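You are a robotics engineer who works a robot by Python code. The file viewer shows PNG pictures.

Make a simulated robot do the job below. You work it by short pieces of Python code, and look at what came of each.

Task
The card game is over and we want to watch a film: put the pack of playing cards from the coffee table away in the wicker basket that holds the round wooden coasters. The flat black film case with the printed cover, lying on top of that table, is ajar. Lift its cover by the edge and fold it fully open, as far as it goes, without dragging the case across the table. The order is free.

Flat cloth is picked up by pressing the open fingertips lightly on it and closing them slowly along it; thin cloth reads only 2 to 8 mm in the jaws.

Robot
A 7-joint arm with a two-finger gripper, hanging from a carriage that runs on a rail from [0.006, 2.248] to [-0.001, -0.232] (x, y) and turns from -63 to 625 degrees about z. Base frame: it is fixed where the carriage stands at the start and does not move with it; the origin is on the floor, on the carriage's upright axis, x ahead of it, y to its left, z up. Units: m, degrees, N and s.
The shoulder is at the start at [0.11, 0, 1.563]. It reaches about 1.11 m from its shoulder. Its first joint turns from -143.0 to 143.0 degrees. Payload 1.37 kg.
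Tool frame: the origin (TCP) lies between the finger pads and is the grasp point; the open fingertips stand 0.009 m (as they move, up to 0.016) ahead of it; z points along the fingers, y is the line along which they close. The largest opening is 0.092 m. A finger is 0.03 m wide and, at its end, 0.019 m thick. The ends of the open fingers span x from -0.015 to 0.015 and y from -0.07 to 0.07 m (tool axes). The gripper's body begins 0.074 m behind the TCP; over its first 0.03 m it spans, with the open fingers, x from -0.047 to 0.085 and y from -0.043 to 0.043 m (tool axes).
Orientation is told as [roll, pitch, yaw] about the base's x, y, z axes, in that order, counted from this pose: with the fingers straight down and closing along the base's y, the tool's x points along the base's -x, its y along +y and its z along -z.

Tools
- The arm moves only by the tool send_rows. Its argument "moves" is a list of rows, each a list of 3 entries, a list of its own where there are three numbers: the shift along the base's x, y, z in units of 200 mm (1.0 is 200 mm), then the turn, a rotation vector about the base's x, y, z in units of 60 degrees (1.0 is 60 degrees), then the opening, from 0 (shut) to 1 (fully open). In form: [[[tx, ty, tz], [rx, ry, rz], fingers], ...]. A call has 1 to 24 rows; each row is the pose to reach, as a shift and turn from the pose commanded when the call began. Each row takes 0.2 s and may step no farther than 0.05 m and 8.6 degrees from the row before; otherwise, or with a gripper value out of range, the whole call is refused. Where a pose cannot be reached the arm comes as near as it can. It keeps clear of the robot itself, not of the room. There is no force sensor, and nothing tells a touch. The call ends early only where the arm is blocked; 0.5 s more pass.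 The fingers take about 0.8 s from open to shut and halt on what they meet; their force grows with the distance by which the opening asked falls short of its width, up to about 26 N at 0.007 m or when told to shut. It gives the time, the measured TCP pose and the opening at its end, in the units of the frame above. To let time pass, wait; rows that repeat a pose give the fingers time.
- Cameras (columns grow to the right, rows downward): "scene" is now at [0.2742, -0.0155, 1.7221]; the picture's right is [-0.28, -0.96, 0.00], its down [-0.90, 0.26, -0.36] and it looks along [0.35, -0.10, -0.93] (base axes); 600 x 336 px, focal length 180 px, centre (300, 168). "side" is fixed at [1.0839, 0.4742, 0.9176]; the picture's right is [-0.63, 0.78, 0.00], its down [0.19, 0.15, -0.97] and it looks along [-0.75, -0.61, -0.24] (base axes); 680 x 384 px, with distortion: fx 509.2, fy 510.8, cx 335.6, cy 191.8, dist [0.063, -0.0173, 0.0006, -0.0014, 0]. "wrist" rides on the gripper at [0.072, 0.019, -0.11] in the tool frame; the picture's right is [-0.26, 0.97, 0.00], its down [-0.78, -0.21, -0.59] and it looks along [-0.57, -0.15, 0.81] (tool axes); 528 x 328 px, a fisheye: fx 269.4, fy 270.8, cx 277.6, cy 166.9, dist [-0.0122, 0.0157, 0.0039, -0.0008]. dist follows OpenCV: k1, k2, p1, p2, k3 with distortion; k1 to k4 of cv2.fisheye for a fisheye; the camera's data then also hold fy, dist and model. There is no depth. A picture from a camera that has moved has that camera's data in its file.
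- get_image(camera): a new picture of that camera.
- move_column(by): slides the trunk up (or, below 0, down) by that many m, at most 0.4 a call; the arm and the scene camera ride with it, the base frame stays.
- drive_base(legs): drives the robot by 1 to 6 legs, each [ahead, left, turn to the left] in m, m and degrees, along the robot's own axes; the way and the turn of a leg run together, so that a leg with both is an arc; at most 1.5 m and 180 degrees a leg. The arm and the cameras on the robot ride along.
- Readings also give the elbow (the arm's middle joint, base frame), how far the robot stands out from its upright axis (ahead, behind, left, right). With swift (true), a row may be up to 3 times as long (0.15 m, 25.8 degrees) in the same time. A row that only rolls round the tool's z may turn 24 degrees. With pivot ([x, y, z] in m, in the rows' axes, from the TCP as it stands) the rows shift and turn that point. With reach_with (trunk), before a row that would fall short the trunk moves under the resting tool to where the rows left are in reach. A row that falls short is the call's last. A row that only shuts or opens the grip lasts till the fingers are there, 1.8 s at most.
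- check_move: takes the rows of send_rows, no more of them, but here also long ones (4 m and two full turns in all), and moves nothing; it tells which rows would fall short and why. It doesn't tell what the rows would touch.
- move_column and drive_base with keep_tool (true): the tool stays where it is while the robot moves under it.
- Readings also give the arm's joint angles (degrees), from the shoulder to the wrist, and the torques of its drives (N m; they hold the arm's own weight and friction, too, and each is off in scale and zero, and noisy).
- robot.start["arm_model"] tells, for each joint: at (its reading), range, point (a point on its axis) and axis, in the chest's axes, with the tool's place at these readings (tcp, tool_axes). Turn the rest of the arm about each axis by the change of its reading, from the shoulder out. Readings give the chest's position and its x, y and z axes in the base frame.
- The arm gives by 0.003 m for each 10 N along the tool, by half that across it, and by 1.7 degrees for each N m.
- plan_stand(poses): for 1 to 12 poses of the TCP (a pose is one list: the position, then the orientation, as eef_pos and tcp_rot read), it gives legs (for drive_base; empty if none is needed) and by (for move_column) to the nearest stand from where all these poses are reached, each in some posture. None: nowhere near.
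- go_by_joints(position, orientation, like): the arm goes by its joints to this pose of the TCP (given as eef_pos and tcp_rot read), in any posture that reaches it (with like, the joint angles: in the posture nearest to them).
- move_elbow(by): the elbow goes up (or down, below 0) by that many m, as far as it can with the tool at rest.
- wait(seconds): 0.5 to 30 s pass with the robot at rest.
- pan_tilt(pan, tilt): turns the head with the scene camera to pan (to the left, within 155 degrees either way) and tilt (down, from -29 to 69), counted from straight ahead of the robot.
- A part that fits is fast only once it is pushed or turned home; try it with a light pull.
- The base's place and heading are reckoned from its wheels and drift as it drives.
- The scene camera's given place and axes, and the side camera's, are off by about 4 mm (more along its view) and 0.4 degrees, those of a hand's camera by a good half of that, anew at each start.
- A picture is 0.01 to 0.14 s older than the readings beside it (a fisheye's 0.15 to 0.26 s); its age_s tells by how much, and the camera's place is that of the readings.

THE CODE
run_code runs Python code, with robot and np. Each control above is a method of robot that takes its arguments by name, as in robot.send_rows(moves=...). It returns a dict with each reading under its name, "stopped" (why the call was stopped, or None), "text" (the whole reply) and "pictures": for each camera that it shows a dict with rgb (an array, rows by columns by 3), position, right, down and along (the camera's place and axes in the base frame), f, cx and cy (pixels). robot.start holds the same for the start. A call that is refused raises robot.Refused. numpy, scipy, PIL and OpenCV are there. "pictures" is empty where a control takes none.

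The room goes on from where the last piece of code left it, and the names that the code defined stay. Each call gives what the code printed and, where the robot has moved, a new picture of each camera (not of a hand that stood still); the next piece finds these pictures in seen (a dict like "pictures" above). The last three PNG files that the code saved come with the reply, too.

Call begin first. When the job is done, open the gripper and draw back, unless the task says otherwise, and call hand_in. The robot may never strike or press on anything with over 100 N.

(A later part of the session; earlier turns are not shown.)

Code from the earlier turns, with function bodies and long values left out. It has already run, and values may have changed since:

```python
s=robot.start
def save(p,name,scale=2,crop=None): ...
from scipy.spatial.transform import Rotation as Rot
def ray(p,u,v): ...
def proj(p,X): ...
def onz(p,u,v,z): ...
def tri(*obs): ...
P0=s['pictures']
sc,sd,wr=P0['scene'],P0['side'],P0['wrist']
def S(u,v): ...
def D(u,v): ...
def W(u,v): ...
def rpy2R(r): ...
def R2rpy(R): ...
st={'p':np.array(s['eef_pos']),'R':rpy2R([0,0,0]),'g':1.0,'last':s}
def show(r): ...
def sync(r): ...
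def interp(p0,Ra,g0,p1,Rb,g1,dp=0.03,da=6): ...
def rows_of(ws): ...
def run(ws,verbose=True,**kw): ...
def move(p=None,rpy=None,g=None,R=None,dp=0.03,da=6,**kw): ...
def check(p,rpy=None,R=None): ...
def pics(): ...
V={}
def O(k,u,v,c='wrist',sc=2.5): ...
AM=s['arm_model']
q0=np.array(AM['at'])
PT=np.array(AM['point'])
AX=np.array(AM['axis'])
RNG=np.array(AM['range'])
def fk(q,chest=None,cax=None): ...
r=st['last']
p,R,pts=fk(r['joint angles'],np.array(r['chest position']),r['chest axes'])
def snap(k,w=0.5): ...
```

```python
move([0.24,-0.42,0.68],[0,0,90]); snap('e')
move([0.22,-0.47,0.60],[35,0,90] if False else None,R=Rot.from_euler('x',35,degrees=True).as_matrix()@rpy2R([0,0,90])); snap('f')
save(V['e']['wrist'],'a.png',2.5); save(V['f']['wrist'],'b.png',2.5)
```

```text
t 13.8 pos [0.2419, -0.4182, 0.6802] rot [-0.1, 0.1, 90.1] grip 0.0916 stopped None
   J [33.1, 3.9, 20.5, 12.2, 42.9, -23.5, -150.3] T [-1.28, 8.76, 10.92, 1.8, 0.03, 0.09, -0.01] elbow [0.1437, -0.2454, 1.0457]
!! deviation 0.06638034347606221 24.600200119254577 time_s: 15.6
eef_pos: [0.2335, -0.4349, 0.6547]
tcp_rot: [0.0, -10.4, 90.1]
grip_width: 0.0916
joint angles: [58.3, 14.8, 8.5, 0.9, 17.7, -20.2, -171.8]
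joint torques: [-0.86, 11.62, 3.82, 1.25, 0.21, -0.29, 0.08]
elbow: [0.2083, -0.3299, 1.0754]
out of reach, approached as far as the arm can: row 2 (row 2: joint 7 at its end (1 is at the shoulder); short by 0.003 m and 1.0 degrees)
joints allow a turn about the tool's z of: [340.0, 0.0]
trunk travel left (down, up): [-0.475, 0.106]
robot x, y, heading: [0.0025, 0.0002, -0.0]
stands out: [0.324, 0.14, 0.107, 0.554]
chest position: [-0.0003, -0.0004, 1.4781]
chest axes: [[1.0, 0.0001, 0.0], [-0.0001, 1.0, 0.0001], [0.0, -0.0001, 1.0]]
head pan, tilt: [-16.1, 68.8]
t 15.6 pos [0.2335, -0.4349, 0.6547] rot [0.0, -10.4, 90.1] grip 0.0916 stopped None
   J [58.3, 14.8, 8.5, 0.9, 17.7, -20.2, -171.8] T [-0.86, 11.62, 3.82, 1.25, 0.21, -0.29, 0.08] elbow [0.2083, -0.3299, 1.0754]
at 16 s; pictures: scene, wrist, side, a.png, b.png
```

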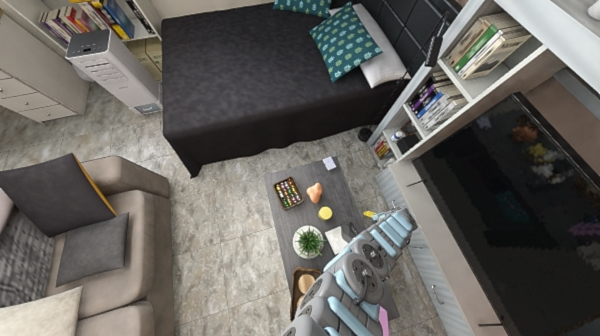

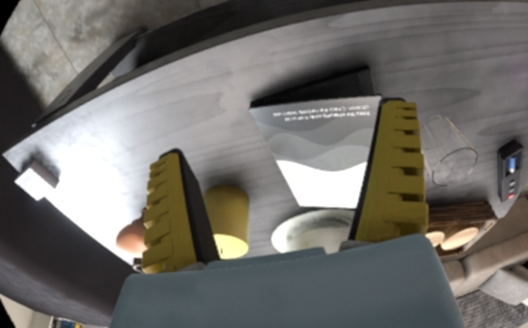

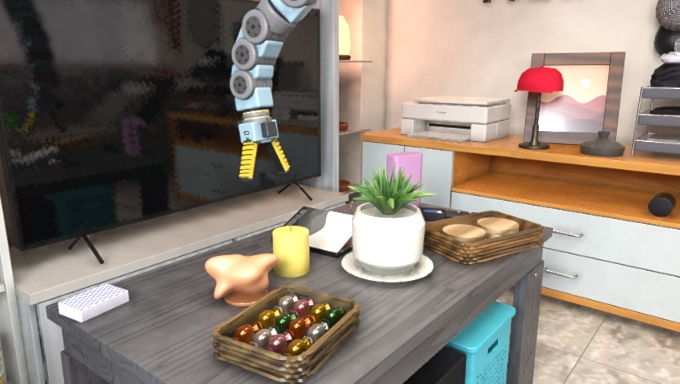

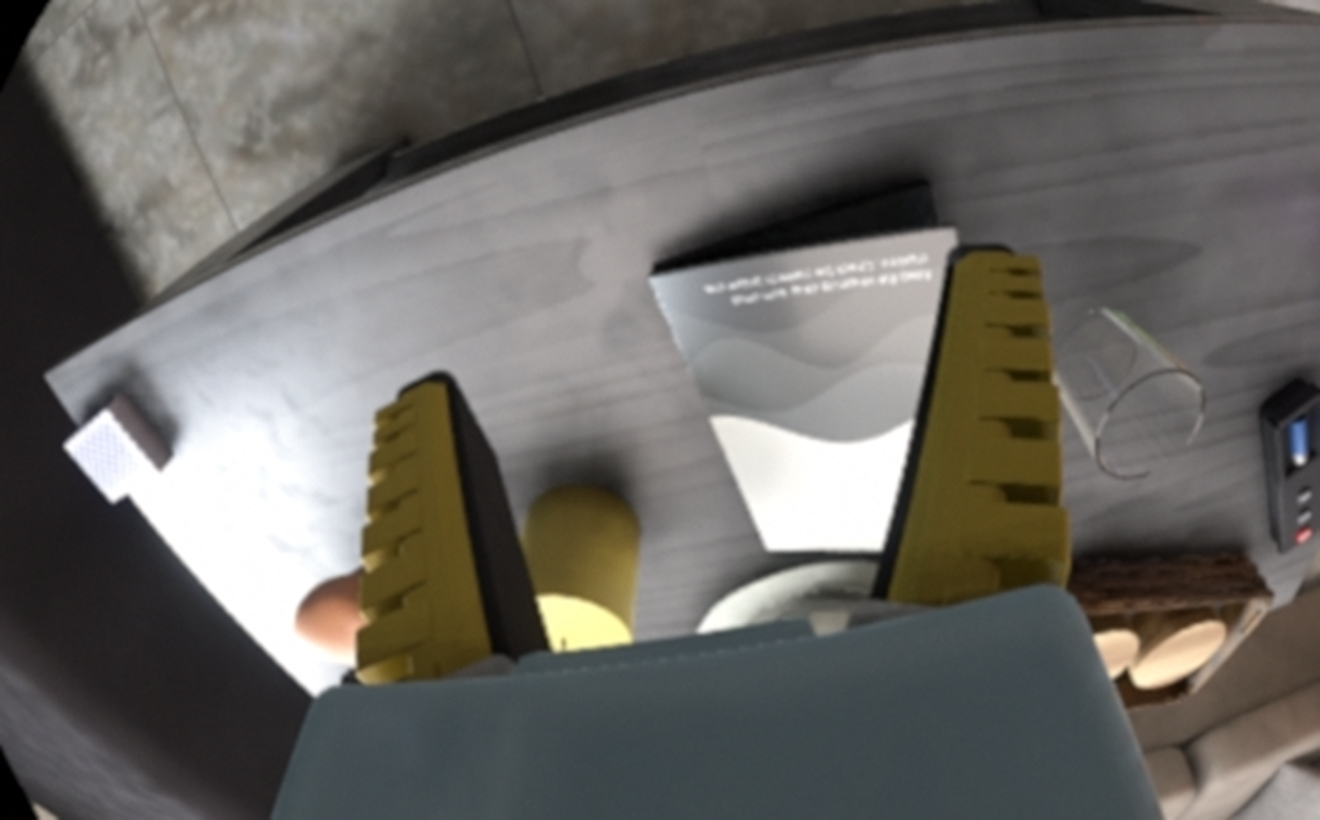

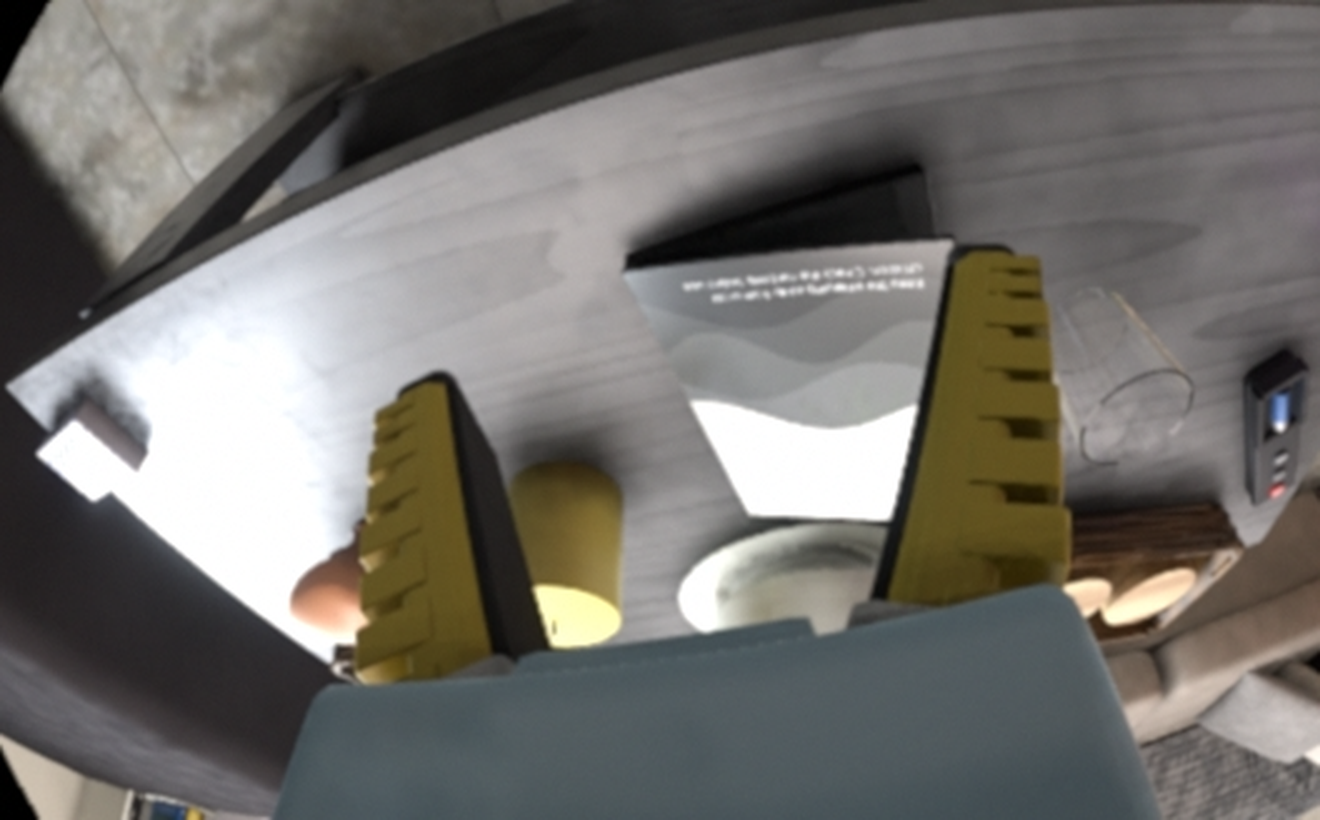

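```python
from scipy.optimize import least_squares
V['s']=dict(P0); V['s']['r']=s
def corr(p,x):
    B=np.array([p['right'],p['down'],p['along']]).T
    q=dict(p); q['position']=np.array(p['position'])+B@x[:3]
    B2=B@Rot.from_rotvec(x[3:6]).as_matrix(); q['right'],q['down'],q['along']=B2.T
    return q
OBS={
 'cf+':[('s',1256,97),('c',1033,141),('b2',862,366),('a',836,180)],
 'cf-':[('s',1040,143),('c',563,287),('e',956,229),('f',953,239),('b2',629,436),('a',556,276)],
 'ch+':[('s',1220,233),('d',1016,153),('e',766,549),('f',749,514),('b2',879,453),('a',867,322)],
 'ch-':[('c',686,458),('d',619,273),('e',650,277),('f',624,271),('a',640,391)],
 'wv_h':[('c',829,416),('d',794,216),('e',709,418),('f',691,401),('a',731,363),('b2',765,486)],
 'wv_f':[('c',767,216),('a',670,232),('b2',724,407)],
 'bf+':[('s',1210,75),('c',975,98),('a',818,149),('b2',843,322)],
 'bf-':[('s',1005,116),('c',576,226),('e',929,181),('f',920,165),('a',561,238),('b2',628,389)],
 'wick':[('e',565,648),('f',553,633),('a',861,506)],
 'tc':[('e',45,376),('f',6,386)],
 'hand':[('c',258,326),('d',217,247),('a',307,314),('s',494,230)],
 'tvfoot':[('c',247,540),('d',193,469),('a',293,491),('b2',351,551)],
}
EX={'ch+':[('side',742/2.2-.5,557/2.2-.5),('scene',230+475/5-.5,130+512/5-.5)],
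    'cf-':[('side',669/2.2-.5,455/2.2-.5)],'cf+':[('scene',230+527/5-.5,130+624/5-.5)],
    'tc':[('side',103/2.2-.5,672/2.2-.5),('scene',230+535/5-.5,130+132/5-.5)],
    'wick':[('side',640/2.2-.5,507/2.2-.5)],'tvfoot':[('side',226/2.2-.5,578/2.2-.5),('scene',230+886/5-.5,130+280/5-.5)]}
def bundle(OBS,EX):
    names=list(OBS)
    X0=[tri(*[O(k,u,v) for k,u,v in OBS[n]],*[(P0[c],u,v) for c,u,v in EX.get(n,[])])[0] for n in names]
    def res(x,pr=False):
        out=[]
        cw={k:corr(V[k]['wrist'],x[:6]) for k in set(o[0] for n in names for o in OBS[n])}
        cc={'side':corr(sd,x[6:12]),'scene':corr(sc,x[12:18])}
        for i,n in enumerate(names):
            X=x[18+3*i:21+3*i]; e=[]
            for k,u,v in OBS[n]: e.append(proj(cw[k],X)-[u/2.5-.5,v/2.5-.5])
            for c,u,v in EX.get(n,[]): e.append(proj(cc[c],X)-[u,v])
            if pr: print(n,X,np.round(np.linalg.norm(e,axis=1),1))
            out+=list(np.ravel(e)/0.6)
        out+=list(x[:3]/0.003)+list(x[3:6]/0.005)+list(x[6:9]/0.005)+list(x[9:12]/0.007)+list(x[12:15]/0.005)+list(x[15:18]/0.007)
        return np.array(out)
    o=least_squares(res,np.r_[np.zeros(18),np.ravel(X0)],loss='soft_l1',x_scale=0.01)
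    res(o.x,True); print(o.x[:18].reshape(3,6))
    return o.x[:18].reshape(3,6),{n:o.x[18+3*i:21+3*i] for i,n in enumerate(names)}
CAL,PTS=bundle(OBS,EX)
for a,b in [('cf+','cf-'),('ch+','ch-'),('cf+','ch+'),('cf-','ch-'),('bf+','bf-')]: print(a,b,PTS[a]-PTS[b],np.linalg.norm(PTS[a]-PTS[b]))
```

```text
cf+ [ 0.1309 -0.1994  0.5511] [0.9 0.4 2.7 1.9 0.5]
cf- [ 0.1468 -0.3886  0.5526] [0.3 0.2 0.5 0.4 2.5 2.5 0.5]
ch+ [ 0.2598 -0.189   0.5078] [0.5 0.4 0.5 0.4 2.9 1.1 0.3 0.5]
ch- [ 0.2754 -0.3776  0.5076] [1.1 0.2 0.5 0.4 2.7]
wv_h [ 0.2681 -0.2964  0.51  ] [1.  1.  0.6 0.1 1.  3.1]
wv_f [ 0.1451 -0.3071  0.5381] [0.7 1.  1.7]
bf+ [ 0.1253 -0.2003  0.4936] [1.5 0.4 1.5 3.4]
bf- [ 0.1408 -0.3905  0.4981] [0.6 0.2 0.8 1.2 1.  3.5]
wick [ 0.3706 -0.2212  0.5852] [1.1 1.3 0.9 1. ]
tc [ 0.748  -0.4545  0.4943] [0.3 0.2 0.3 0.1]
hand [ 0.2209 -0.9006  0.1752] [0.3 0.1 1.  0.2]
tvfoot [ 0.4053 -0.9611  0.338 ] [0.3 0.2 1.2 1.7 0.2 0.3]
[[ 0.0001 -0.0049 -0.001  -0.0067 -0.0067 -0.0014]
 [ 0.0003  0.0016  0.002  -0.0037 -0.0001 -0.0003]
 [ 0.001  -0.0003 -0.0005  0.0007  0.0113  0.0011]]
cf+ cf- [-0.0159  0.1892 -0.0015] 0.18986199786860547
ch+ ch- [-0.0156  0.1886  0.0002] 0.18925782218454953
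cf+ ch+ [-0.1289 -0.0104  0.0432] 0.136370027465755
cf- ch- [-0.1286 -0.011   0.045 ] 0.136715523840878
bf+ bf- [-0.0154  0.1901 -0.0045] 0.19082662567758588
at 16 s; pictures: none, as the robot has not moved
```

```python
DATA=[V[k]['r'] for k in V if 'r' in V[k]]
HING=[(0,[0,0,-1])]+[(1,[0,-1,0])]*3+[(2,[-1,0,0])]*2+[(3,[0,-1,0])]*4+[(4,[0,0,-1])]+[(5,[0,-1,0])]*3+[(6,[0,0,-1])]
def rotm(ax,a):
    c,s_=np.cos(a),np.sin(a);x,y,z=ax
    K=np.array([[0,-z,y],[z,0,-x],[-y,x,0]]);return np.eye(3)+s_*K+(1-c)*K@K
def fk2(q,L,Rt=np.eye(3)):
    p=np.array([0.11,0,0.085]);R=np.eye(3);pts=[];axs=[]
    for (j,ax),l in zip(HING,L):
        pts.append(p.copy());axs.append(R@ax);R=R@rotm(ax,np.radians(q[j]));p=p-R[:,2]*l
    return p,R@Rt,np.array(pts),np.array(axs)
L0=np.array([0.15,.07,.07,.07,.07,.07,.07,.07,.07,.07,.1,.06,.06,.06,.153])
p,R,pts,axs=fk2(q0,L0)
Rt=R.T@np.array(AM['tool_axes']).T; print(Rt)
JI=np.array([h[0] for h in HING])
for j in range(7): print(axs[JI==j].sum(0),AX[j])
Rt=np.round(Rt)
def resL(L):
    out=[]
    p,R,pts,axs=fk2(q0,L,Rt)
    for j in range(7): out+=list(pts[JI==j].mean(0)-PT[j])
    for r in DATA:
        p,R,pts,_=fk2(r['joint angles'],L,Rt); C=np.array(r['chest axes']).T
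        out+=list(C@p+r['chest position']-r['eef_pos'])
    return np.r_[out,(L-L0)*0.01]
o=least_squares(resL,L0);LL=o.x;print(LL);print(o.fun[:-15].reshape(-1,3))
for r in DATA:
    p,R,pts,_=fk2(r['joint angles'],LL,Rt);print(R2rpy(R),r['tcp_rot'],pts[7:9].mean(0)+r['chest position'],r['elbow'])
```

```text
[[-1.     -0.0001  0.0001]
 [-0.0001  1.     -0.0002]
 [-0.0001 -0.0002 -1.    ]]
[ 0.  0. -1.] [ 0.  0. -1.]
[-2.9861 -0.2881  0.    ] [-2.9861 -0.288   0.    ]
[-0.142   1.4724 -1.346 ] [-0.142   1.4722 -1.3463]
[-3.9626  0.1069  0.5351] [-3.9626  0.1069  0.5348]
[-0.0131 -0.9947  0.1018] [-0.0131 -0.9947  0.1021]
[-2.9997  0.0395  0.0004] [-2.9997  0.0394  0.0001]
[-0.0001  0.0002 -1.    ] [ 0.  0. -1.]
[-0.5528  1.9155 -1.7161  0.7715 -0.1135 -0.063   0.5976 -0.367   0.1975
  0.0434 -0.0654  0.4658 -0.3504  0.1951  0.1496]
[[ 0.      0.      0.    ]
 [-0.0008  0.008   0.0296]
 [ 0.011   0.0046 -0.0096]
 [ 0.0099  0.0711  0.0077]
 [ 0.0024 -0.0033 -0.0322]
 [ 0.0025  0.0026  0.0052]
 [ 0.0023 -0.0132  0.    ]
 [-0.016   0.0038  0.0053]
 [-0.008   0.0099 -0.0085]
 [-0.0045  0.0048 -0.0097]
 [ 0.0033  0.0085  0.005 ]
 [ 0.0084 -0.0048  0.0031]
 [ 0.0022 -0.0124  0.0039]]
[ 0.0163 -0.049  -0.0906] [0.0, -0.1, 0.0] [-0.1731  0.0228  1.0498] [-0.0988, -0.0432, 1.1235]
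[ 0.2614  0.1787 -0.085 ] [0.0, -0.1, 0.0] [-0.023  -0.1164  0.9533] [0.0279, -0.1455, 1.0228]
[ 0.2335  0.0066 -0.054 ] [0.0, -0.1, 0.0] [ 0.0626 -0.1428  0.9309] [0.1075, -0.1598, 1.0094]
[-0.0726  0.2678 90.0228] [0.0, 0.1, 90.0] [ 0.1183 -0.2349  1.003 ] [0.1437, -0.2454, 1.0457]
[ -0.117  -10.379   90.0711] [-0.1, -10.4, 90.0] [ 0.2155 -0.3352  1.0477] [0.2083, -0.3299, 1.0754]
[0.0811 0.0131 0.0573] [0.1, 0.0, 0.0] [ 0.0922 -0.3772  1.0628] [0.0967, -0.3739, 1.1312]
at 16 s; pictures: none, as the robot has not moved
```

```python
def resL(L):
    out=[]
    p,R,pts,axs=fk2(q0,L,Rt)
    for j in range(7): out+=list(pts[JI==j][-1]-PT[j])
    for r in DATA:
        p,R,pts,_=fk2(r['joint angles'],L,Rt); C=np.array(r['chest axes']).T
        out+=list(C@p+r['chest position']-r['eef_pos'])
        out+=list(C@pts[9]+r['chest position']-r['elbow'])
    return np.r_[out,(L-L0)*0.02]
o=least_squares(resL,L0);LL=o.x;print(LL);print(o.fun[:-15].reshape(-1,3))
```

```text
[0.0856 0.0696 0.0664 0.0702 0.0662 0.0586 0.091  0.0465 0.0766 0.0682
 0.0667 0.0584 0.0742 0.06   0.1522]
[[ 0.      0.      0.    ]
 [-0.0001  0.0005 -0.0005]
 [ 0.0002  0.0005 -0.0005]
 [ 0.0003  0.0001  0.0002]
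 [ 0.0002  0.      0.0003]
 [ 0.0002 -0.0001 -0.    ]
 [ 0.0002 -0.0001  0.    ]
 [-0.0006 -0.0009 -0.0002]
 [-0.0008  0.0001  0.0019]
 [-0.0008  0.0016 -0.0022]
 [ 0.0015  0.0021 -0.0011]
 [ 0.0011  0.0013 -0.0002]
 [ 0.0001 -0.0005  0.0012]
 [ 0.0002 -0.0015  0.0006]
 [-0.0014  0.0004 -0.0007]
 [ 0.0013 -0.0006  0.0007]
 [ 0.     -0.0005 -0.0016]
 [ 0.0001  0.0008  0.0013]
 [-0.0018  0.0004  0.0007]]
at 16 s; pictures: none, as the robot has not moved
```

```python
def fkw(q,stand):
    cy,hd,cz=stand; C=rotm([0,0,1],np.radians(hd)); c=np.array([0,cy,cz])
    p,R,pts,axs=fk2(q,LL,Rt); return C@p+c,C@R,pts@C.T+c,axs@C.T
MID=RNG.mean(1);HALF=(RNG[:,1]-RNG[:,0])/2
def ik(p,R,q,stand,it=40,cen=0.3):
    q=np.array(q,float)
    for k in range(it):
        pp,RR,pts,axs=fkw(q,stand)
        e=np.r_[p-pp,0.3*Rot.from_matrix(R@RR.T).as_rotvec()]
        J=np.zeros((6,7))
        for i,j in enumerate(JI): J[:3,j]+=np.cross(axs[i],pp-pts[i]);J[3:,j]+=0.3*axs[i]
        J=J*np.radians(HALF)
        x=(q-MID)/HALF
        Jp=J.T@np.linalg.inv(J@J.T+1e-4*np.eye(6))
        dx=Jp@e-(np.eye(7)-Jp@J)@(cen*x**5 if k<it-4 else 0*x)
        dx*=min(1,0.25/max(np.abs(dx).max(),1e-9))
        q=np.clip(q+dx*HALF,RNG[:,0],RNG[:,1])
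    pp,RR,pts,axs=fkw(q,stand)
    return q,np.linalg.norm(p-pp)+0.3*Rot.from_matrix(R@RR.T).magnitude(),pts
def caseframe(A,B,zh):
    h=(A-B)*[1,1,0];h/=np.linalg.norm(h);n=np.array([h[1],-h[0],0]);return np.array([B[0],B[1],zh]),h,n
H0,hh,nn=caseframe(PTS['ch+'],PTS['ch-'],0.506);ZZ=np.array([0,0,1.])
print(H0,hh,nn)
def gpose(th,psi,sg,rad=0.122,t=0.014):
    a=np.radians(th);b=np.radians(psi)
    u=-nn*np.cos(a)+ZZ*np.sin(a);w=nn*np.sin(a)+ZZ*np.cos(a)
    z=-u*np.cos(b)+hh*np.sin(b);y=sg*w;x=np.cross(y,z)
    return H0+u*rad+hh*t,np.array([x,y,z]).T
import time,itertools
t0=time.time();RES=[]
rng=np.random.default_rng(0)
for psi,sg in itertools.product([0,45,75],[1,-1]):
    best=[]
    for stand in [(0,0,1.478),(0,0,1.33),(0,0,1.2),(0,-45,1.33),(-0.22,0,1.33),(-0.22,-45,1.33),(-0.22,0,1.2),(0,-63,1.2)]:
        for tr in range(3):
            q=MID+HALF*rng.uniform(-.7,.7,7); m=0;ok=True;Q=[]
            for th in [19,40,60,80,100,120,135]:
                q,e,pts=ik(*gpose(th,psi,sg),q,stand,it=40 if th==19 else 14)
                if e>0.003: ok=False;break
                m=max(m,np.abs((q-MID)/HALF).max());Q.append(q)
            if ok: best.append((m,stand,np.array(Q)))
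    best.sort(key=lambda b:b[0]);RES.append((psi,sg,best))
    print(psi,sg,gpose(19,psi,sg)[1][:,0],[(round(b[0],2),b[1]) for b in best[:4]],time.time()-t0)
```

```text
[ 0.2754 -0.3776  0.506 ] [-0.0824  0.9966  0.    ] [0.9966 0.0824 0.    ]
0 1 [-0.0824  0.9966  0.    ] [(np.float64(0.93), (-0.22, -45, 1.33)), (np.float64(0.93), (-0.22, -45, 1.33)), (np.float64(0.93), (-0.22, 0, 1.33))] 1.6612837314605713
0 -1 [ 0.0824 -0.9966  0.    ] [(np.float64(0.91), (-0.22, -45, 1.33)), (np.float64(0.91), (-0.22, -45, 1.33)), (np.float64(0.91), (-0.22, -45, 1.33))] 3.7202794551849365
45 1 [-0.7246  0.6496  0.2302] [] 5.103454828262329
45 -1 [ 0.7246 -0.6496 -0.2302] [] 6.35584282875061
75 1 [-0.9315  0.1827  0.3145] [] 7.615469932556152
75 -1 [ 0.9315 -0.1827 -0.3145] [] 8.986552476882935
at 16 s; pictures: none, as the robot has not moved
```

```python
t0=time.time();RES2=[]
for psi,sg in itertools.product([40,70],[1,-1]):
    best=[]
    for stand in [(cy,hd,cz) for cy in (0,-0.22) for hd in (-60,0,60,120) for cz in (1.4,1.25,1.1)]:
        for tr in range(4):
            q=MID+HALF*rng.uniform(-.9,.9,7); m=0;ok=True;Q=[]
            for th in [19,40,60,80,100,120,135]:
                q,e,pts=ik(*gpose(th,psi,sg),q,stand,it=40 if th==19 else 14)
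                if e>0.003: ok=False;break
                m=max(m,np.abs((q-MID)/HALF).max());Q.append(q)
            if ok: best.append((m,stand,np.array(Q)))
    best.sort(key=lambda b:b[0]);RES2.append((psi,sg,best))
    print(psi,sg,[(round(float(b[0]),2),b[1]) for b in best[:5]],time.time()-t0)
    if best: print(best[0][2].round(0))
def C(k,c='wrist'): return corr(V[k][c],CAL[{'wrist':0,'side':1,'scene':2}[c]])
def OC(k,u,v,sc=2.5): return (C(k),u/sc-.5,v/sc-.5)
print('glass rim',tri(OC('a',687,77),OC('b2',744,293),OC('e',1150,423),OC('f',1137,416)))
for k,u,v in [('c',810,45),('c',724,2),('c',897,2),('a',627,77),('a',747,77)]: print(onz(*OC(k,u,v),0.575))
print('table edge',[onz(*OC('e',u,v),0.494) for u,v in [(400,180),(700,88),(1000,30)]])
print('candle',[onz(*OC('a',u,v),0.578) for u,v in [(812,498),(857,463),(857,533)]])
save(V['d']['scene'],'a.png',5,(280,200,440,336)); save(V['s']['side'],'b.png',5,(240,140,480,290))
```

```text
40 1 [] 5.623674154281616
40 -1 [] 10.52713131904602
70 1 [] 15.956889629364014
70 -1 [] 21.2526216506958
glass rim (array([ 0.046 , -0.2698,  0.5583]), array([0.004 , 0.0045, 0.0005, 0.0012]))
[ 0.0793 -0.2809  0.575 ]
[ 0.0603 -0.3029  0.575 ]
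[ 0.0708 -0.2513  0.575 ]
[ 0.0388 -0.2994  0.575 ]
[ 0.0562 -0.2371  0.575 ]
table edge [array([ 0.3768, -0.4574,  0.494 ]), array([ 0.2307, -0.4531,  0.494 ]), array([ 0.0942, -0.4539,  0.494 ])]
candle [array([ 0.3606, -0.2577,  0.578 ]), array([ 0.3352, -0.2197,  0.578 ]), array([ 0.4095, -0.2278,  0.578 ])]
at 16 s; pictures: a.png, b.png
```

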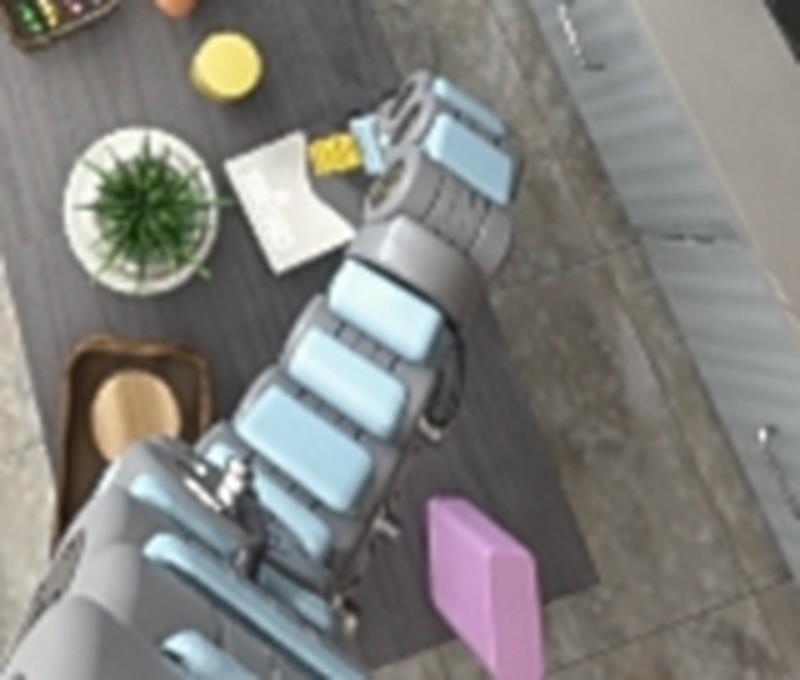

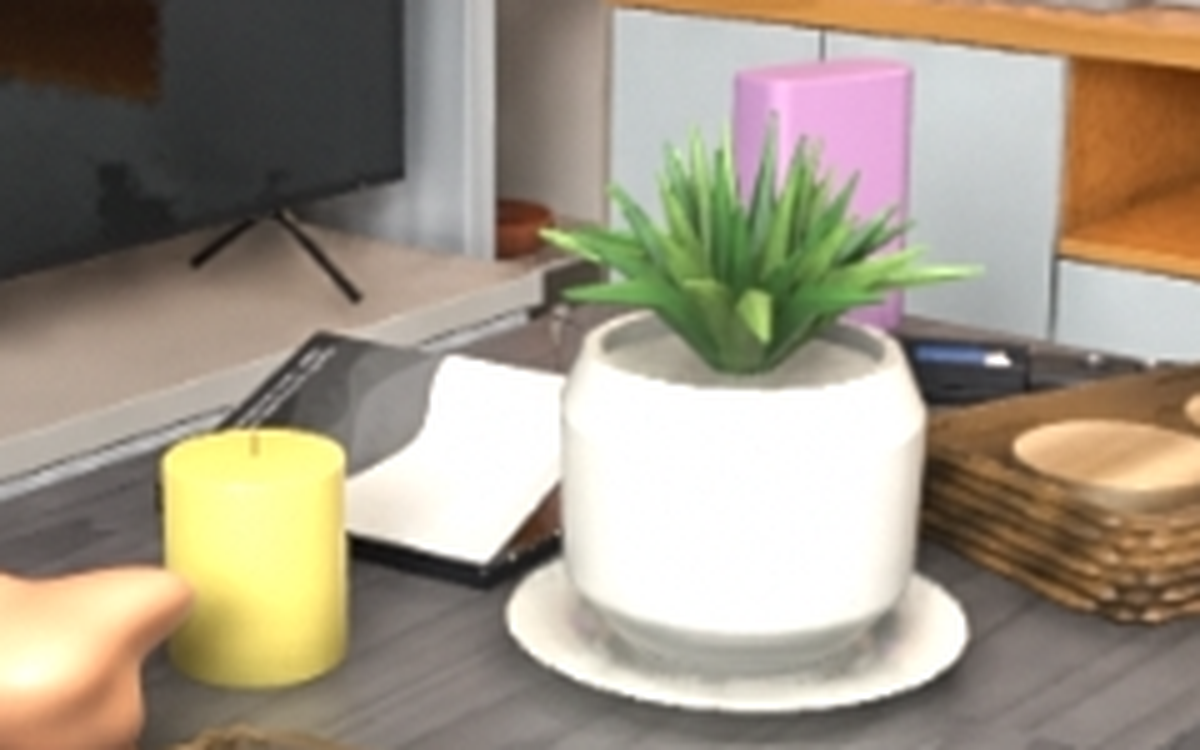

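```python
print('pink top',tri((C('s','side'),240+825/5-.5,140+70/5-.5),(C('d','scene'),280+522/5-.5,200+625/5-.5)))
def uv(th):
    a=np.radians(th);return -nn*np.cos(a)+ZZ*np.sin(a), nn*np.sin(a)+ZZ*np.cos(a)
def toolR(phi,sg=-1):
    u,w=uv(phi);z=-u;y=sg*w;return np.array([np.cross(y,z),y,z]).T
def gp(th,phi,sg,rad=0.125,t=0.055,off=0):
    u,w=uv(th);return H0+u*rad+hh*t+w*off,toolR(phi,sg)
RES3={}
for sg in [-1,1]:
    best=[]
    for stand in [(cy,hd,cz) for cy in (0,-0.22) for hd in (-60,0) for cz in (1.478,1.4,1.3,1.2)]:
        bb=None
        for tr in range(3):
            q=MID+HALF*rng.uniform(-.7,.7,7); m=0;ok=True;Q=[]
            for th in [19,45,60,80,100,120,135,150]:
                q,e,pts=ik(*gp(th,max(th,45),sg),q,stand,it=40 if th==19 else 14)
                if e>0.003: ok=False;break
                m=max(m,np.abs((q-MID)/HALF).max());Q.append(q)
            if ok and (bb is None or m<bb[0]): bb=(m,stand,np.array(Q))
        if bb: best.append(bb)
    best.sort(key=lambda b:b[0]);RES3[sg]=best
    print(sg,[(round(float(b[0]),2),b[1]) for b in best])
    print(best[0][2].round(0))
```

```text
pink top (array([-0.2103, -0.3058,  0.6517]), array([0.0022, 0.0022]))
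-1 []
Traceback (most recent call last):
  File "code15", line 24, in <module>
    print(best[0][2].round(0))
          ~~~~^^^
IndexError: list index out of range
at 16 s; pictures: none, as the robot has not moved
```

```python
t0=time.time()
THS=[19,45,60,80,100,110,120,130,140,150]
for sg in [-1,1]:
    best=[]
    for stand in [(cy,hd,cz) for cy in (0,-0.22) for hd in (-60,0,180) for cz in (1.478,1.4,1.3,1.2)]:
        bb=None
        for tr in range(4):
            q=MID+HALF*rng.uniform(-.7,.7,7); m=0;Q=[]
            for th in THS:
                q,e,pts=ik(*gp(th,max(th,45),sg),q,stand,it=40 if th==19 else 14)
                if e>0.003: break
                m=max(m,np.abs((q-MID)/HALF).max());Q.append(q)
            if Q and (bb is None or (-len(Q),m)<bb[0]): bb=((-len(Q),m),stand,np.array(Q))
        if bb: best.append(bb)
    best.sort(key=lambda b:b[0]);RES3[sg]=best
    print(sg,[(THS[-b[0][0]-1],round(float(b[0][1]),2),b[1]) for b in best],time.time()-t0)
    print(best[0][2].round(0))
```

```text
-1 [(140, 1.0, (-0.22, 0, 1.3)), (130, 0.88, (-0.22, 0, 1.4)), (130, 0.95, (0, -60, 1.3)), (130, 0.98, (0, 0, 1.3)), (130, 1.0, (-0.22, -60, 1.3)), (120, 0.75, (-0.22, -60, 1.478)), (120, 0.88, (0, -60, 1.4)), (120, 0.97, (0, 180, 1.2)), (100, 0.92, (-0.22, 180, 1.478)), (80, 0.98, (0, 180, 1.4)), (80, 0.98, (-0.22, 180, 1.4)), (60, 0.94, (0, -60, 1.2)), (45, 0.86, (-0.22, 180, 1.3)), (45, 0.97, (0, 180, 1.3)), (45, 0.97, (-0.22, 0, 1.2)), (19, 0.92, (-0.22, 180, 1.2)), (19, 0.99, (-0.22, -60, 1.2))] 11.410104036331177
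[[  78.  -11.   24.   22.  -78.   21.  -23.]
 [  93.  -12.   27.   27.  -85.   23.  -13.]
 [ 101.  -13.   27.   33. -111.   25.   12.]
 [  62.  -12.   26.   37. -137.   29.   65.]
 [  19.   -7.   30.   33. -123.   35.  103.]
 [   1.   -4.   31.   29. -115.   36.  109.]
 [ -18.   -3.   31.   23. -109.   37.  107.]
 [ -40.   -1.   32.   15. -105.   38.  100.]
 [ -51.   10.   26.    0. -145.   35.   70.]]
1 [(130, 0.82, (-0.22, -60, 1.4)), (130, 0.83, (-0.22, 0, 1.4)), (130, 0.96, (0, 0, 1.3)), (130, 0.98, (0, -60, 1.3)), (130, 1.0, (-0.22, -60, 1.3)), (120, 0.66, (-0.22, -60, 1.478)), (120, 0.81, (0, -60, 1.4)), (100, 0.91, (0, 180, 1.4)), (100, 0.96, (-0.22, 180, 1.478)), (60, 0.94, (0, 180, 1.2)), (60, 0.94, (-0.22, 180, 1.3)), (60, 0.94, (0, -60, 1.2)), (60, 0.99, (-0.22, 180, 1.2)), (45, 0.83, (-0.22, 180, 1.4)), (45, 0.91, (-0.22, 0, 1.3)), (45, 0.97, (-0.22, 0, 1.2)), (45, 1.0, (-0.22, -60, 1.2)), (19, 1.0, (0, 180, 1.3))] 20.483925580978394
[[ 26. -10.  10.  18.  76. -21. -42.]
 [ 21. -13.  10.  23.  73. -20. -27.]
 [  2. -15.   1.  28.  34. -19.   9.]
 [-33. -12. -17.  30. -20. -24.  40.]
 [-32.  -6. -23.  25. -50. -29.  51.]
 [-24.  -3. -24.  20. -60. -31.  58.]
 [-14.   1. -24.  12. -62. -32.  72.]
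 [-45.  15.  -8.  -1. -14. -28.  93.]]
at 16 s; pictures: none, as the robot has not moved
```

```python
def chk(ws):
    out=robot.check_move(moves=rows_of(ws[:24]))['text']; return out
_run=run
def run(ws,verbose=True,nocheck=False,**kw):
    r=None
    for i in range(0,len(ws),24):
        ch=ws[i:i+24]
        if not nocheck:
            t=chk(ch)
            if 'every row' not in t: print('CHECK FAIL',t); raise RuntimeError('check')
        r=_run(ch,verbose=False,**kw)
        if not np.allclose(st['p'],ch[-1][0]): show(r); raise RuntimeError('deviation')
    if verbose: show(r)
    return r
move([0.3,-0.40,0.82],[0,0,0])
def standsearch(poses,stands,q=None):
    out=[]
    for stand in stands:
        qq=np.array(st['last']['joint angles']) if q is None else q; m=0
        for i,(p,R) in enumerate(poses):
            qq,e,pts=ik(np.array(p),R,qq,stand,it=50)
            m=max(m,np.abs((qq-MID)/HALF).max()+(e>0.002)*(1+e))
        out.append((round(float(m),2),stand,qq.round(0)))
    out.sort(key=lambda b:b[0]); return out
for o in standsearch([([0.66,-0.36,0.68],rpy2R([0,0,0])),([0.705,-0.36,0.505],rpy2R([0,0,0]))],[(cy,hd,cz) for cy in (0,-0.22) for hd in (-30,0) for cz in (1.3,1.25,1.2,1.15,1.1,1.05)])[:10]: print(o)
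print()
for o in standsearch([([0.0,0.03,0.75],rpy2R([0,0,0])),([0.0,0.03,0.55],rpy2R([0,0,0]))],[(cy,hd,cz) for cy in (0.5,0.3,0,-0.22) for hd in (-60,0) for cz in (1.55,1.45,1.35,1.25)])[:14]: print(o)
```

```text
t 20.9 pos [0.3002, -0.4012, 0.8209] rot [0.1, -0.1, -0.3] grip 0.0916 stopped None
   J [76.0, 3.3, -14.0, 25.0, -29.2, -36.3, -80.6] T [-0.98, 10.57, -5.45, 1.69, 0.23, 0.08, -0.09] elbow [0.2644, -0.1788, 1.0668]
(0.95, (0, -30, 1.05), array([ 11.,  26., -10.,  -0.,  -4., -25., -21.]))
(0.96, (-0.22, -30, 1.2), array([-22.,  21.,  -0.,   0.,  -0., -21.,  -8.]))
(0.97, (-0.22, 0, 1.2), array([ 23.,  21.,  -6.,  -0.,  -6., -21., -10.]))
(1.58, (-0.22, 0, 1.3), array([ 13.,  21.,  -0.,  -4.,  -0., -15., -13.]))
(1.59, (0, -30, 1.3), array([ -3.,  21.,  -0.,  -2.,   0., -17., -27.]))
(1.59, (0, 0, 1.3), array([ 31.,  21.,  -0.,  -2.,  -0., -18., -31.]))
(1.59, (-0.22, -30, 1.25), array([-22.,  18.,   0.,   3.,   0., -22.,  -8.]))
(1.61, (-0.22, 0, 1.25), array([ 13.,  17.,   0.,   4.,   0., -23., -13.]))
(1.63, (0, -30, 1.1), array([ -3.,  25.,  -0.,  -2.,   0., -23., -27.]))
(1.65, (0, -30, 1.25), array([ -3.,  19.,  -0.,   3.,   0., -22., -27.]))

(0.72, (0.3, -60, 1.55), array([  34.,    3.,    2.,    3.,   12.,   -7., -107.]))
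(0.81, (0.5, -60, 1.45), array([  62.,    6.,   -9.,    7.,  -23.,  -17., -101.]))
(0.86, (0, 0, 1.55), array([ 40.,  -8.,   3.,   8.,  34.,  -3., -71.]))
(0.89, (0.3, 0, 1.45), array([ 65.,  -2.,  16.,  13.,  41., -18., -88.]))
(0.9, (0, -60, 1.55), array([  8.,  -8.,   0.,   7.,   6.,  -1., -73.]))
(0.91, (0.3, -60, 1.45), array([ 31.,  -6.,   5.,  20.,  11., -20., -94.]))
(0.92, (0.5, -60, 1.35), array([  60.,    1.,  -14.,   19.,  -28.,  -27., -114.]))
(0.94, (0.5, 0, 1.35), array([  76.,    9.,   14.,    9.,   27.,  -23., -100.]))
(0.95, (0.3, 0, 1.35), array([ 79.,  -5.,  21.,  23.,  42., -25., -79.]))
(1.65, (0.5, -60, 1.55), array([ 38.,   7.,  -0.,   6.,  -0., -14., -98.]))
(1.78, (0.5, 0, 1.45), array([ 103.,   11.,   -0.,    5.,   -0.,  -17., -103.]))
(1.83, (0.3, 0, 1.55), array([ 112.,   10.,    0.,   -4.,   -0.,   -5., -112.]))
(1.86, (0.5, 0, 1.55), array([ 103.,   13.,    0.,   -1.,   -0.,  -11., -102.]))
(2.01, (0.5, -60, 1.25), array([  58.,   -1.,  -22.,   25.,  -45.,  -32., -126.]))
at 21 s; pictures: scene, wrist, side
```

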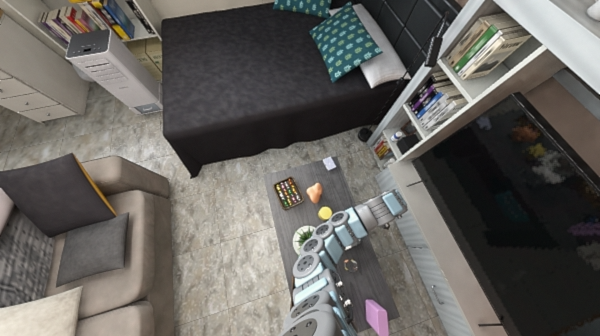

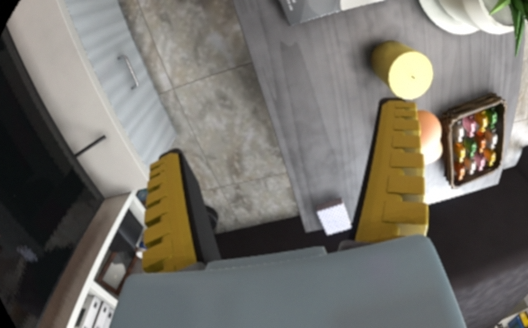

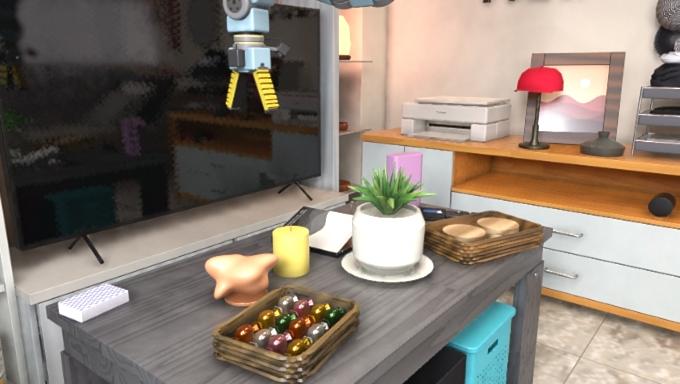

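```python
def ik(p,R,q,stand,it=40,cen=0.004):
    x0=np.clip((np.array(q,float)-MID)/HALF,-0.985,0.985); cache={}
    def f(x):
        pp,RR,pts,axs=fkw(MID+x*HALF,stand)
        J=np.zeros((6,7)); cr=np.cross(axs,pp-pts)
        for i,j in enumerate(JI): J[:3,j]+=cr[i];J[3:,j]+=0.3*axs[i]
        cache['J']=np.vstack([J*np.radians(HALF),np.diag(3*cen*x**2)]);cache['x']=x.copy()
        return np.r_[pp-p,0.3*Rot.from_matrix(RR@R.T).as_rotvec(),cen*x**3]
    def jac(x):
        if not np.array_equal(cache.get('x'),x): f(x)
        return cache['J']
    o=least_squares(f,x0,jac,bounds=(-0.99,0.99),max_nfev=it,xtol=1e-4,ftol=1e-4)
    q=MID+o.x*HALF
    return q,np.linalg.norm(o.fun[:3])+np.linalg.norm(o.fun[3:6]),fkw(q,stand)[2]
t0=time.time()
for o in standsearch([([0.66,-0.36,0.68],rpy2R([0,0,0])),([0.705,-0.36,0.505],rpy2R([0,0,0]))],[(cy,hd,cz) for cy in (0,-0.22) for hd in (-30,0) for cz in (1.3,1.25,1.2,1.15,1.1,1.05)])[:12]: print(o)
print(time.time()-t0)
for o in standsearch([([0.0,0.03,0.75],rpy2R([0,0,0])),([0.0,0.03,0.55],rpy2R([0,0,0]))],[(cy,hd,cz) for cy in (0.5,0.3,0,-0.22) for hd in (-60,0) for cz in (1.55,1.45,1.35,1.25)])[:14]: print(o)
for psi,sg in itertools.product([45,70],[1,-1]):
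    best=[]
    for stand in [(cy,hd,cz) for cy in (-0.22,) for hd in (-60,0,90) for cz in (1.4,1.25,1.1)]:
        for tr in range(4):
            q=MID+HALF*rng.uniform(-.9,.9,7); m=0;ok=True;Q=[]
            for th in [19,40,60,80,100,120,135]:
                q,e,pts=ik(*gpose(th,psi,sg),q,stand,it=40 if th==19 else 20)
                if e>0.003: break
                m=max(m,np.abs((q-MID)/HALF).max());Q.append(q)
            if Q: best.append(((-len(Q),round(float(m),2)),stand,np.array(Q)))
    best.sort(key=lambda b:b[0])
    print(psi,sg,[(b[0],b[1]) for b in best[:5]],time.time()-t0)
    if best: print(best[0][2].round(0))
```

```text
(0.94, (0, -30, 1.05), array([ 11.,  26., -10.,  -0.,  -4., -25., -21.]))
(0.96, (-0.22, -30, 1.2), array([-22.,  21.,  -0.,   0.,  -0., -21.,  -8.]))
(0.96, (-0.22, 0, 1.2), array([ 23.,  21.,  -6.,  -0.,  -6., -20., -10.]))
(0.99, (-0.22, -30, 1.15), array([  8.,  22., -18.,  -2., -15., -22.,   3.]))
(0.99, (-0.22, 0, 1.15), array([ 45.,  22., -20.,  -2., -16., -21.,  -1.]))
(1.49, (-0.22, -30, 1.3), array([-22.,  18.,  -0.,   0.,  -0., -17.,  -8.]))
(1.49, (-0.22, 0, 1.3), array([ 13.,  18.,  -0.,   0.,  -0., -17., -13.]))
(1.51, (-0.22, -30, 1.25), array([-22.,  19.,  -0.,   0.,  -0., -19.,  -8.]))
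(1.51, (-0.22, 0, 1.25), array([ 13.,  19.,  -0.,   0.,  -0., -19., -13.]))
(1.53, (0, -30, 1.3), array([ -4.,  19.,   0.,   0.,   0., -16., -27.]))
(1.55, (0, -30, 1.25), array([ -3.,  20.,   0.,   0.,   0., -18., -27.]))
(1.55, (0, 0, 1.3), array([ 31.,  19.,   0.,   0.,   0., -16., -31.]))
1.6042571067810059
(0.63, (0.3, -60, 1.55), array([  33.,    3.,    3.,    3.,   14.,   -7., -107.]))
(0.79, (0.3, 0, 1.45), array([ 56.,  -3.,  18.,  12.,  48., -17., -85.]))
(0.81, (0.5, -60, 1.45), array([ 44.,   7.,  -2.,   8.,  -5., -18., -99.]))
(0.87, (0, 0, 1.55), array([ 28.,  -8.,   2.,   8.,  21.,  -3., -48.]))
(0.91, (0.3, -60, 1.45), array([ 17.,  -6.,   9.,  19.,  20., -20., -82.]))
(0.91, (0, -60, 1.55), array([  0.,  -8.,  -1.,   7., -27.,  -1., -34.]))
(0.92, (0.5, -60, 1.35), array([ 26.,   1.,   8.,  20.,  17., -28., -89.]))
(0.94, (0.5, 0, 1.35), array([  76.,    9.,   14.,    9.,   27.,  -23., -100.]))
(0.95, (0.3, 0, 1.35), array([ 77.,  -5.,  22.,  22.,  43., -25., -78.]))
(0.99, (0.5, -60, 1.25), array([  58.,   -1.,  -22.,   25.,  -45.,  -32., -126.]))
(0.99, (0.5, 0, 1.25), array([ 78.,   5.,  19.,  18.,  37., -31., -89.]))
(1.58, (-0.22, -60, 1.55), array([ 21.,  -9.,  -0.,  -0.,   0.,   8., -81.]))
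(1.65, (0.5, -60, 1.55), array([ 38.,  10.,  -0.,   0.,  -0.,  -9., -98.]))
(1.78, (0.5, 0, 1.45), array([ 103.,   14.,    0.,    0.,    0.,  -13., -103.]))
45 1 [((-2, 0.91), (-0.22, -60, 1.25)), ((-2, 0.91), (-0.22, 0, 1.25)), ((-2, 0.97), (-0.22, 0, 1.25)), ((-2, 0.99), (-0.22, -60, 1.25)), ((-1, 0.87), (-0.22, 90, 1.1))] 5.738855838775635
[[-87. -15.  16.  12.  -7.  26. 126.]
 [-95. -21.  26.  21.  18.  15. 139.]]
45 -1 [((-6, 0.99), (-0.22, -60, 1.25)), ((-6, 0.99), (-0.22, -60, 1.25)), ((-5, 0.99), (-0.22, -60, 1.1)), ((-2, 0.88), (-0.22, 0, 1.25)), ((-2, 0.9), (-0.22, 0, 1.25))] 7.369821548461914
[[-75. -13.  18.  12. -17.  27. -49.]
 [-52. -14.  31.  19. -29.  22. -12.]
 [-13.  -7.  29.  26. -76.  31.  33.]
 [-25.  -4.  28.  27. -82.  33.  63.]
 [-47.  -2.  29.  23. -81.  35.  83.]
 [-75.   2.  29.  14. -82.  38.  87.]]
70 1 [((-6, 0.91), (-0.22, -60, 1.25)), ((-5, 0.99), (-0.22, -60, 1.25)), ((-1, 0.94), (-0.22, 0, 1.1)), ((-1, 0.97), (-0.22, -60, 1.1)), ((-1, 0.99), (-0.22, -60, 1.1))] 8.716109037399292
[[ 35.  14.  -3.  -7.  13. -33. -63.]
 [ 61.  18. -17. -13.   4. -27. -31.]
 [ 68.  18. -26. -14.   4. -26.  -2.]
 [ 59.  19. -29. -14.  10. -26.  20.]
 [ 42.  19. -26. -12.  15. -27.  41.]
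 [ 11.  20. -14.  -8.  22. -31.  57.]]
70 -1 [((-2, 0.99), (-0.22, 0, 1.1)), ((-2, 0.99), (-0.22, 0, 1.1)), ((-1, 0.91), (-0.22, 0, 1.1)), ((-1, 0.93), (-0.22, -60, 1.1)), ((-1, 0.94), (-0.22, -60, 1.1))] 9.944823265075684
[[ 58.  24.  21. -14.   8. -35.  98.]
 [ 41.  28.  33. -17.  -5. -32. 120.]]
at 21 s; pictures: none, as the robot has not moved
```

```python
snap('g')
move([0.58,-0.14,0.97],[0,0,0])
def drive(legs,**kw):
    r=robot.drive_base(legs=legs,**kw); sync(r); show(r); print('   base',r['robot x, y, heading'],'chest',r['chest position']); return r
def column(by,**kw):
    r=robot.move_column(by=by,**kw); 
    if not kw.get('keep_tool'): sync(r)
    st['last']=r; show(r); print('   chest',r['chest position']); return r
drive([[0,-0.22,0]])
column(-0.22)
snap('h')
save(V['h']['wrist'],'a.png',2.5)
```

```text
t 24.7 pos [0.5805, -0.141, 0.9706] rot [-0.1, 0.0, -0.1] grip 0.0916 stopped None
   J [36.1, 7.1, -31.2, 25.1, -66.5, -38.5, -46.2] T [-0.49, 11.7, -9.66, -0.27, 0.24, 0.08, -0.02] elbow [0.425, 0.0231, 1.1963]
t 26.2 pos [0.5797, -0.3656, 0.9716] rot [0.1, -0.2, -0.4] grip 0.0916 stopped None
   J [36.3, 7.1, -31.2, 25.1, -66.3, -38.6, -46.3] T [-1.37, 9.64, -10.26, -0.8, 0.37, -0.36, -0.03] elbow [0.4245, -0.1986, 1.1967]
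   base [-0.0033, -0.2179, -0.5] chest [-0.0004, -0.2206, 1.478]
t 29.6 pos [0.5791, -0.363, 0.7531] rot [0.0, -0.2, -0.4] grip 0.0916 stopped None
   J [36.2, 7.1, -31.1, 25.1, -66.1, -38.5, -46.2] T [0.33, 10.38, -9.03, 1.13, 0.26, -0.02, 0.07] elbow [0.4229, -0.2006, 0.9794]
   chest [0.0, -0.2204, 1.2603]
at 30 s; pictures: scene, wrist, side, a.png
```

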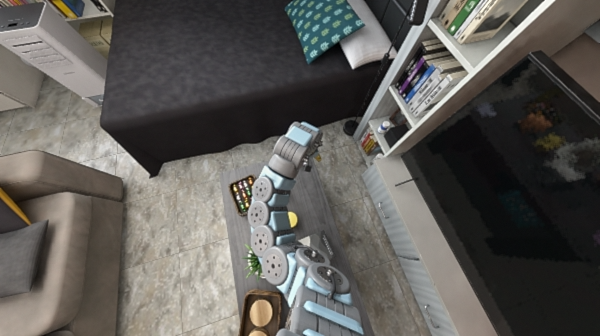

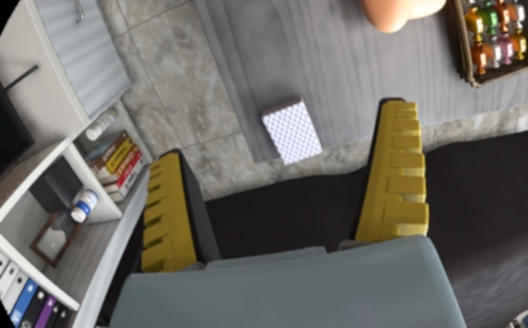

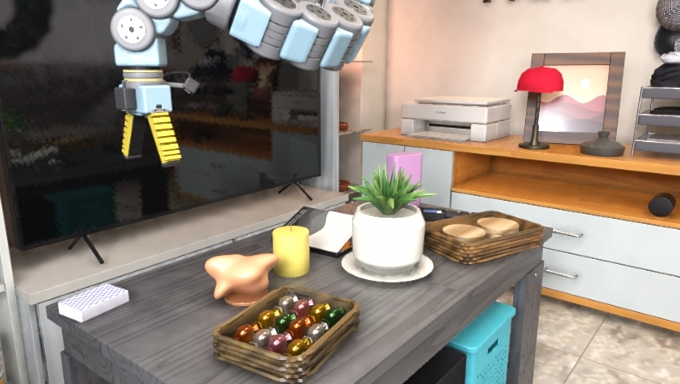

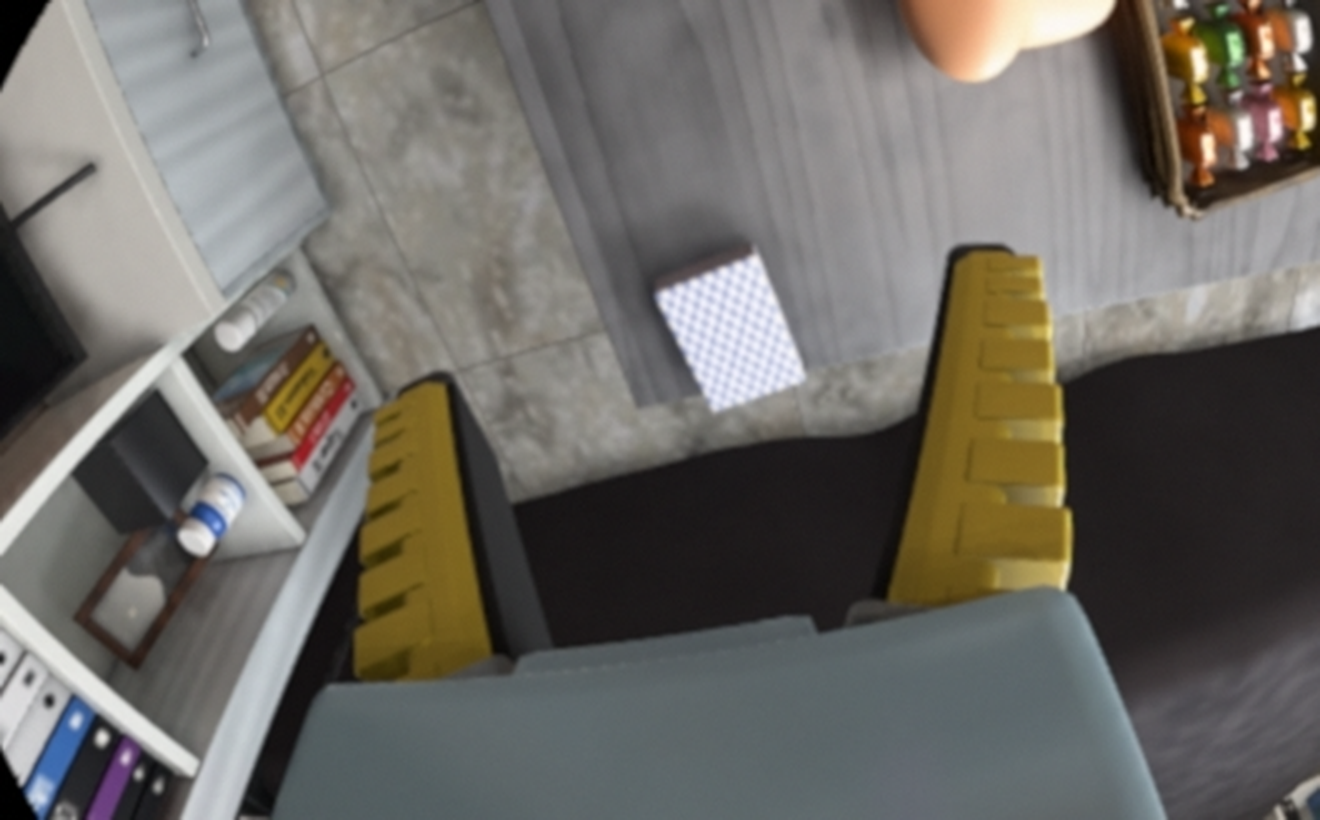

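```python
move([0.67,-0.37,0.62],[0,0,0],reach_with=None) if False else None
check([0.67,-0.37,0.62],[0,0,0]); check([0.705,-0.37,0.505],[0,0,0])
move([0.66,-0.37,0.62],[0,0,0]); snap('i')
save(V['i']['wrist'],'a.png',2.5)
save(V['i']['side'],'b.png',8,(40,270,150,335))
```

```text
every row is in reach
would fall short: row 1 (row 1: the arm can't take that pose from this posture; short by 0.042 m and 0.0 degrees; the last pose is in reach with the trunk moved by -0.1 m; with reach_with the robot looks for a place from which the rows are in reach)
t 31.9 pos [0.6592, -0.371, 0.6178] rot [0.2, 0.3, 0.0] grip 0.0916 stopped None
   J [54.7, 11.7, -25.6, 9.7, -39.5, -29.4, -17.7] T [0.04, 10.2, -13.84, 1.46, -0.03, -0.04, -0.07] elbow [0.4519, -0.3047, 0.9312]
at 32 s; pictures: scene, wrist, side, a.png, b.png
```

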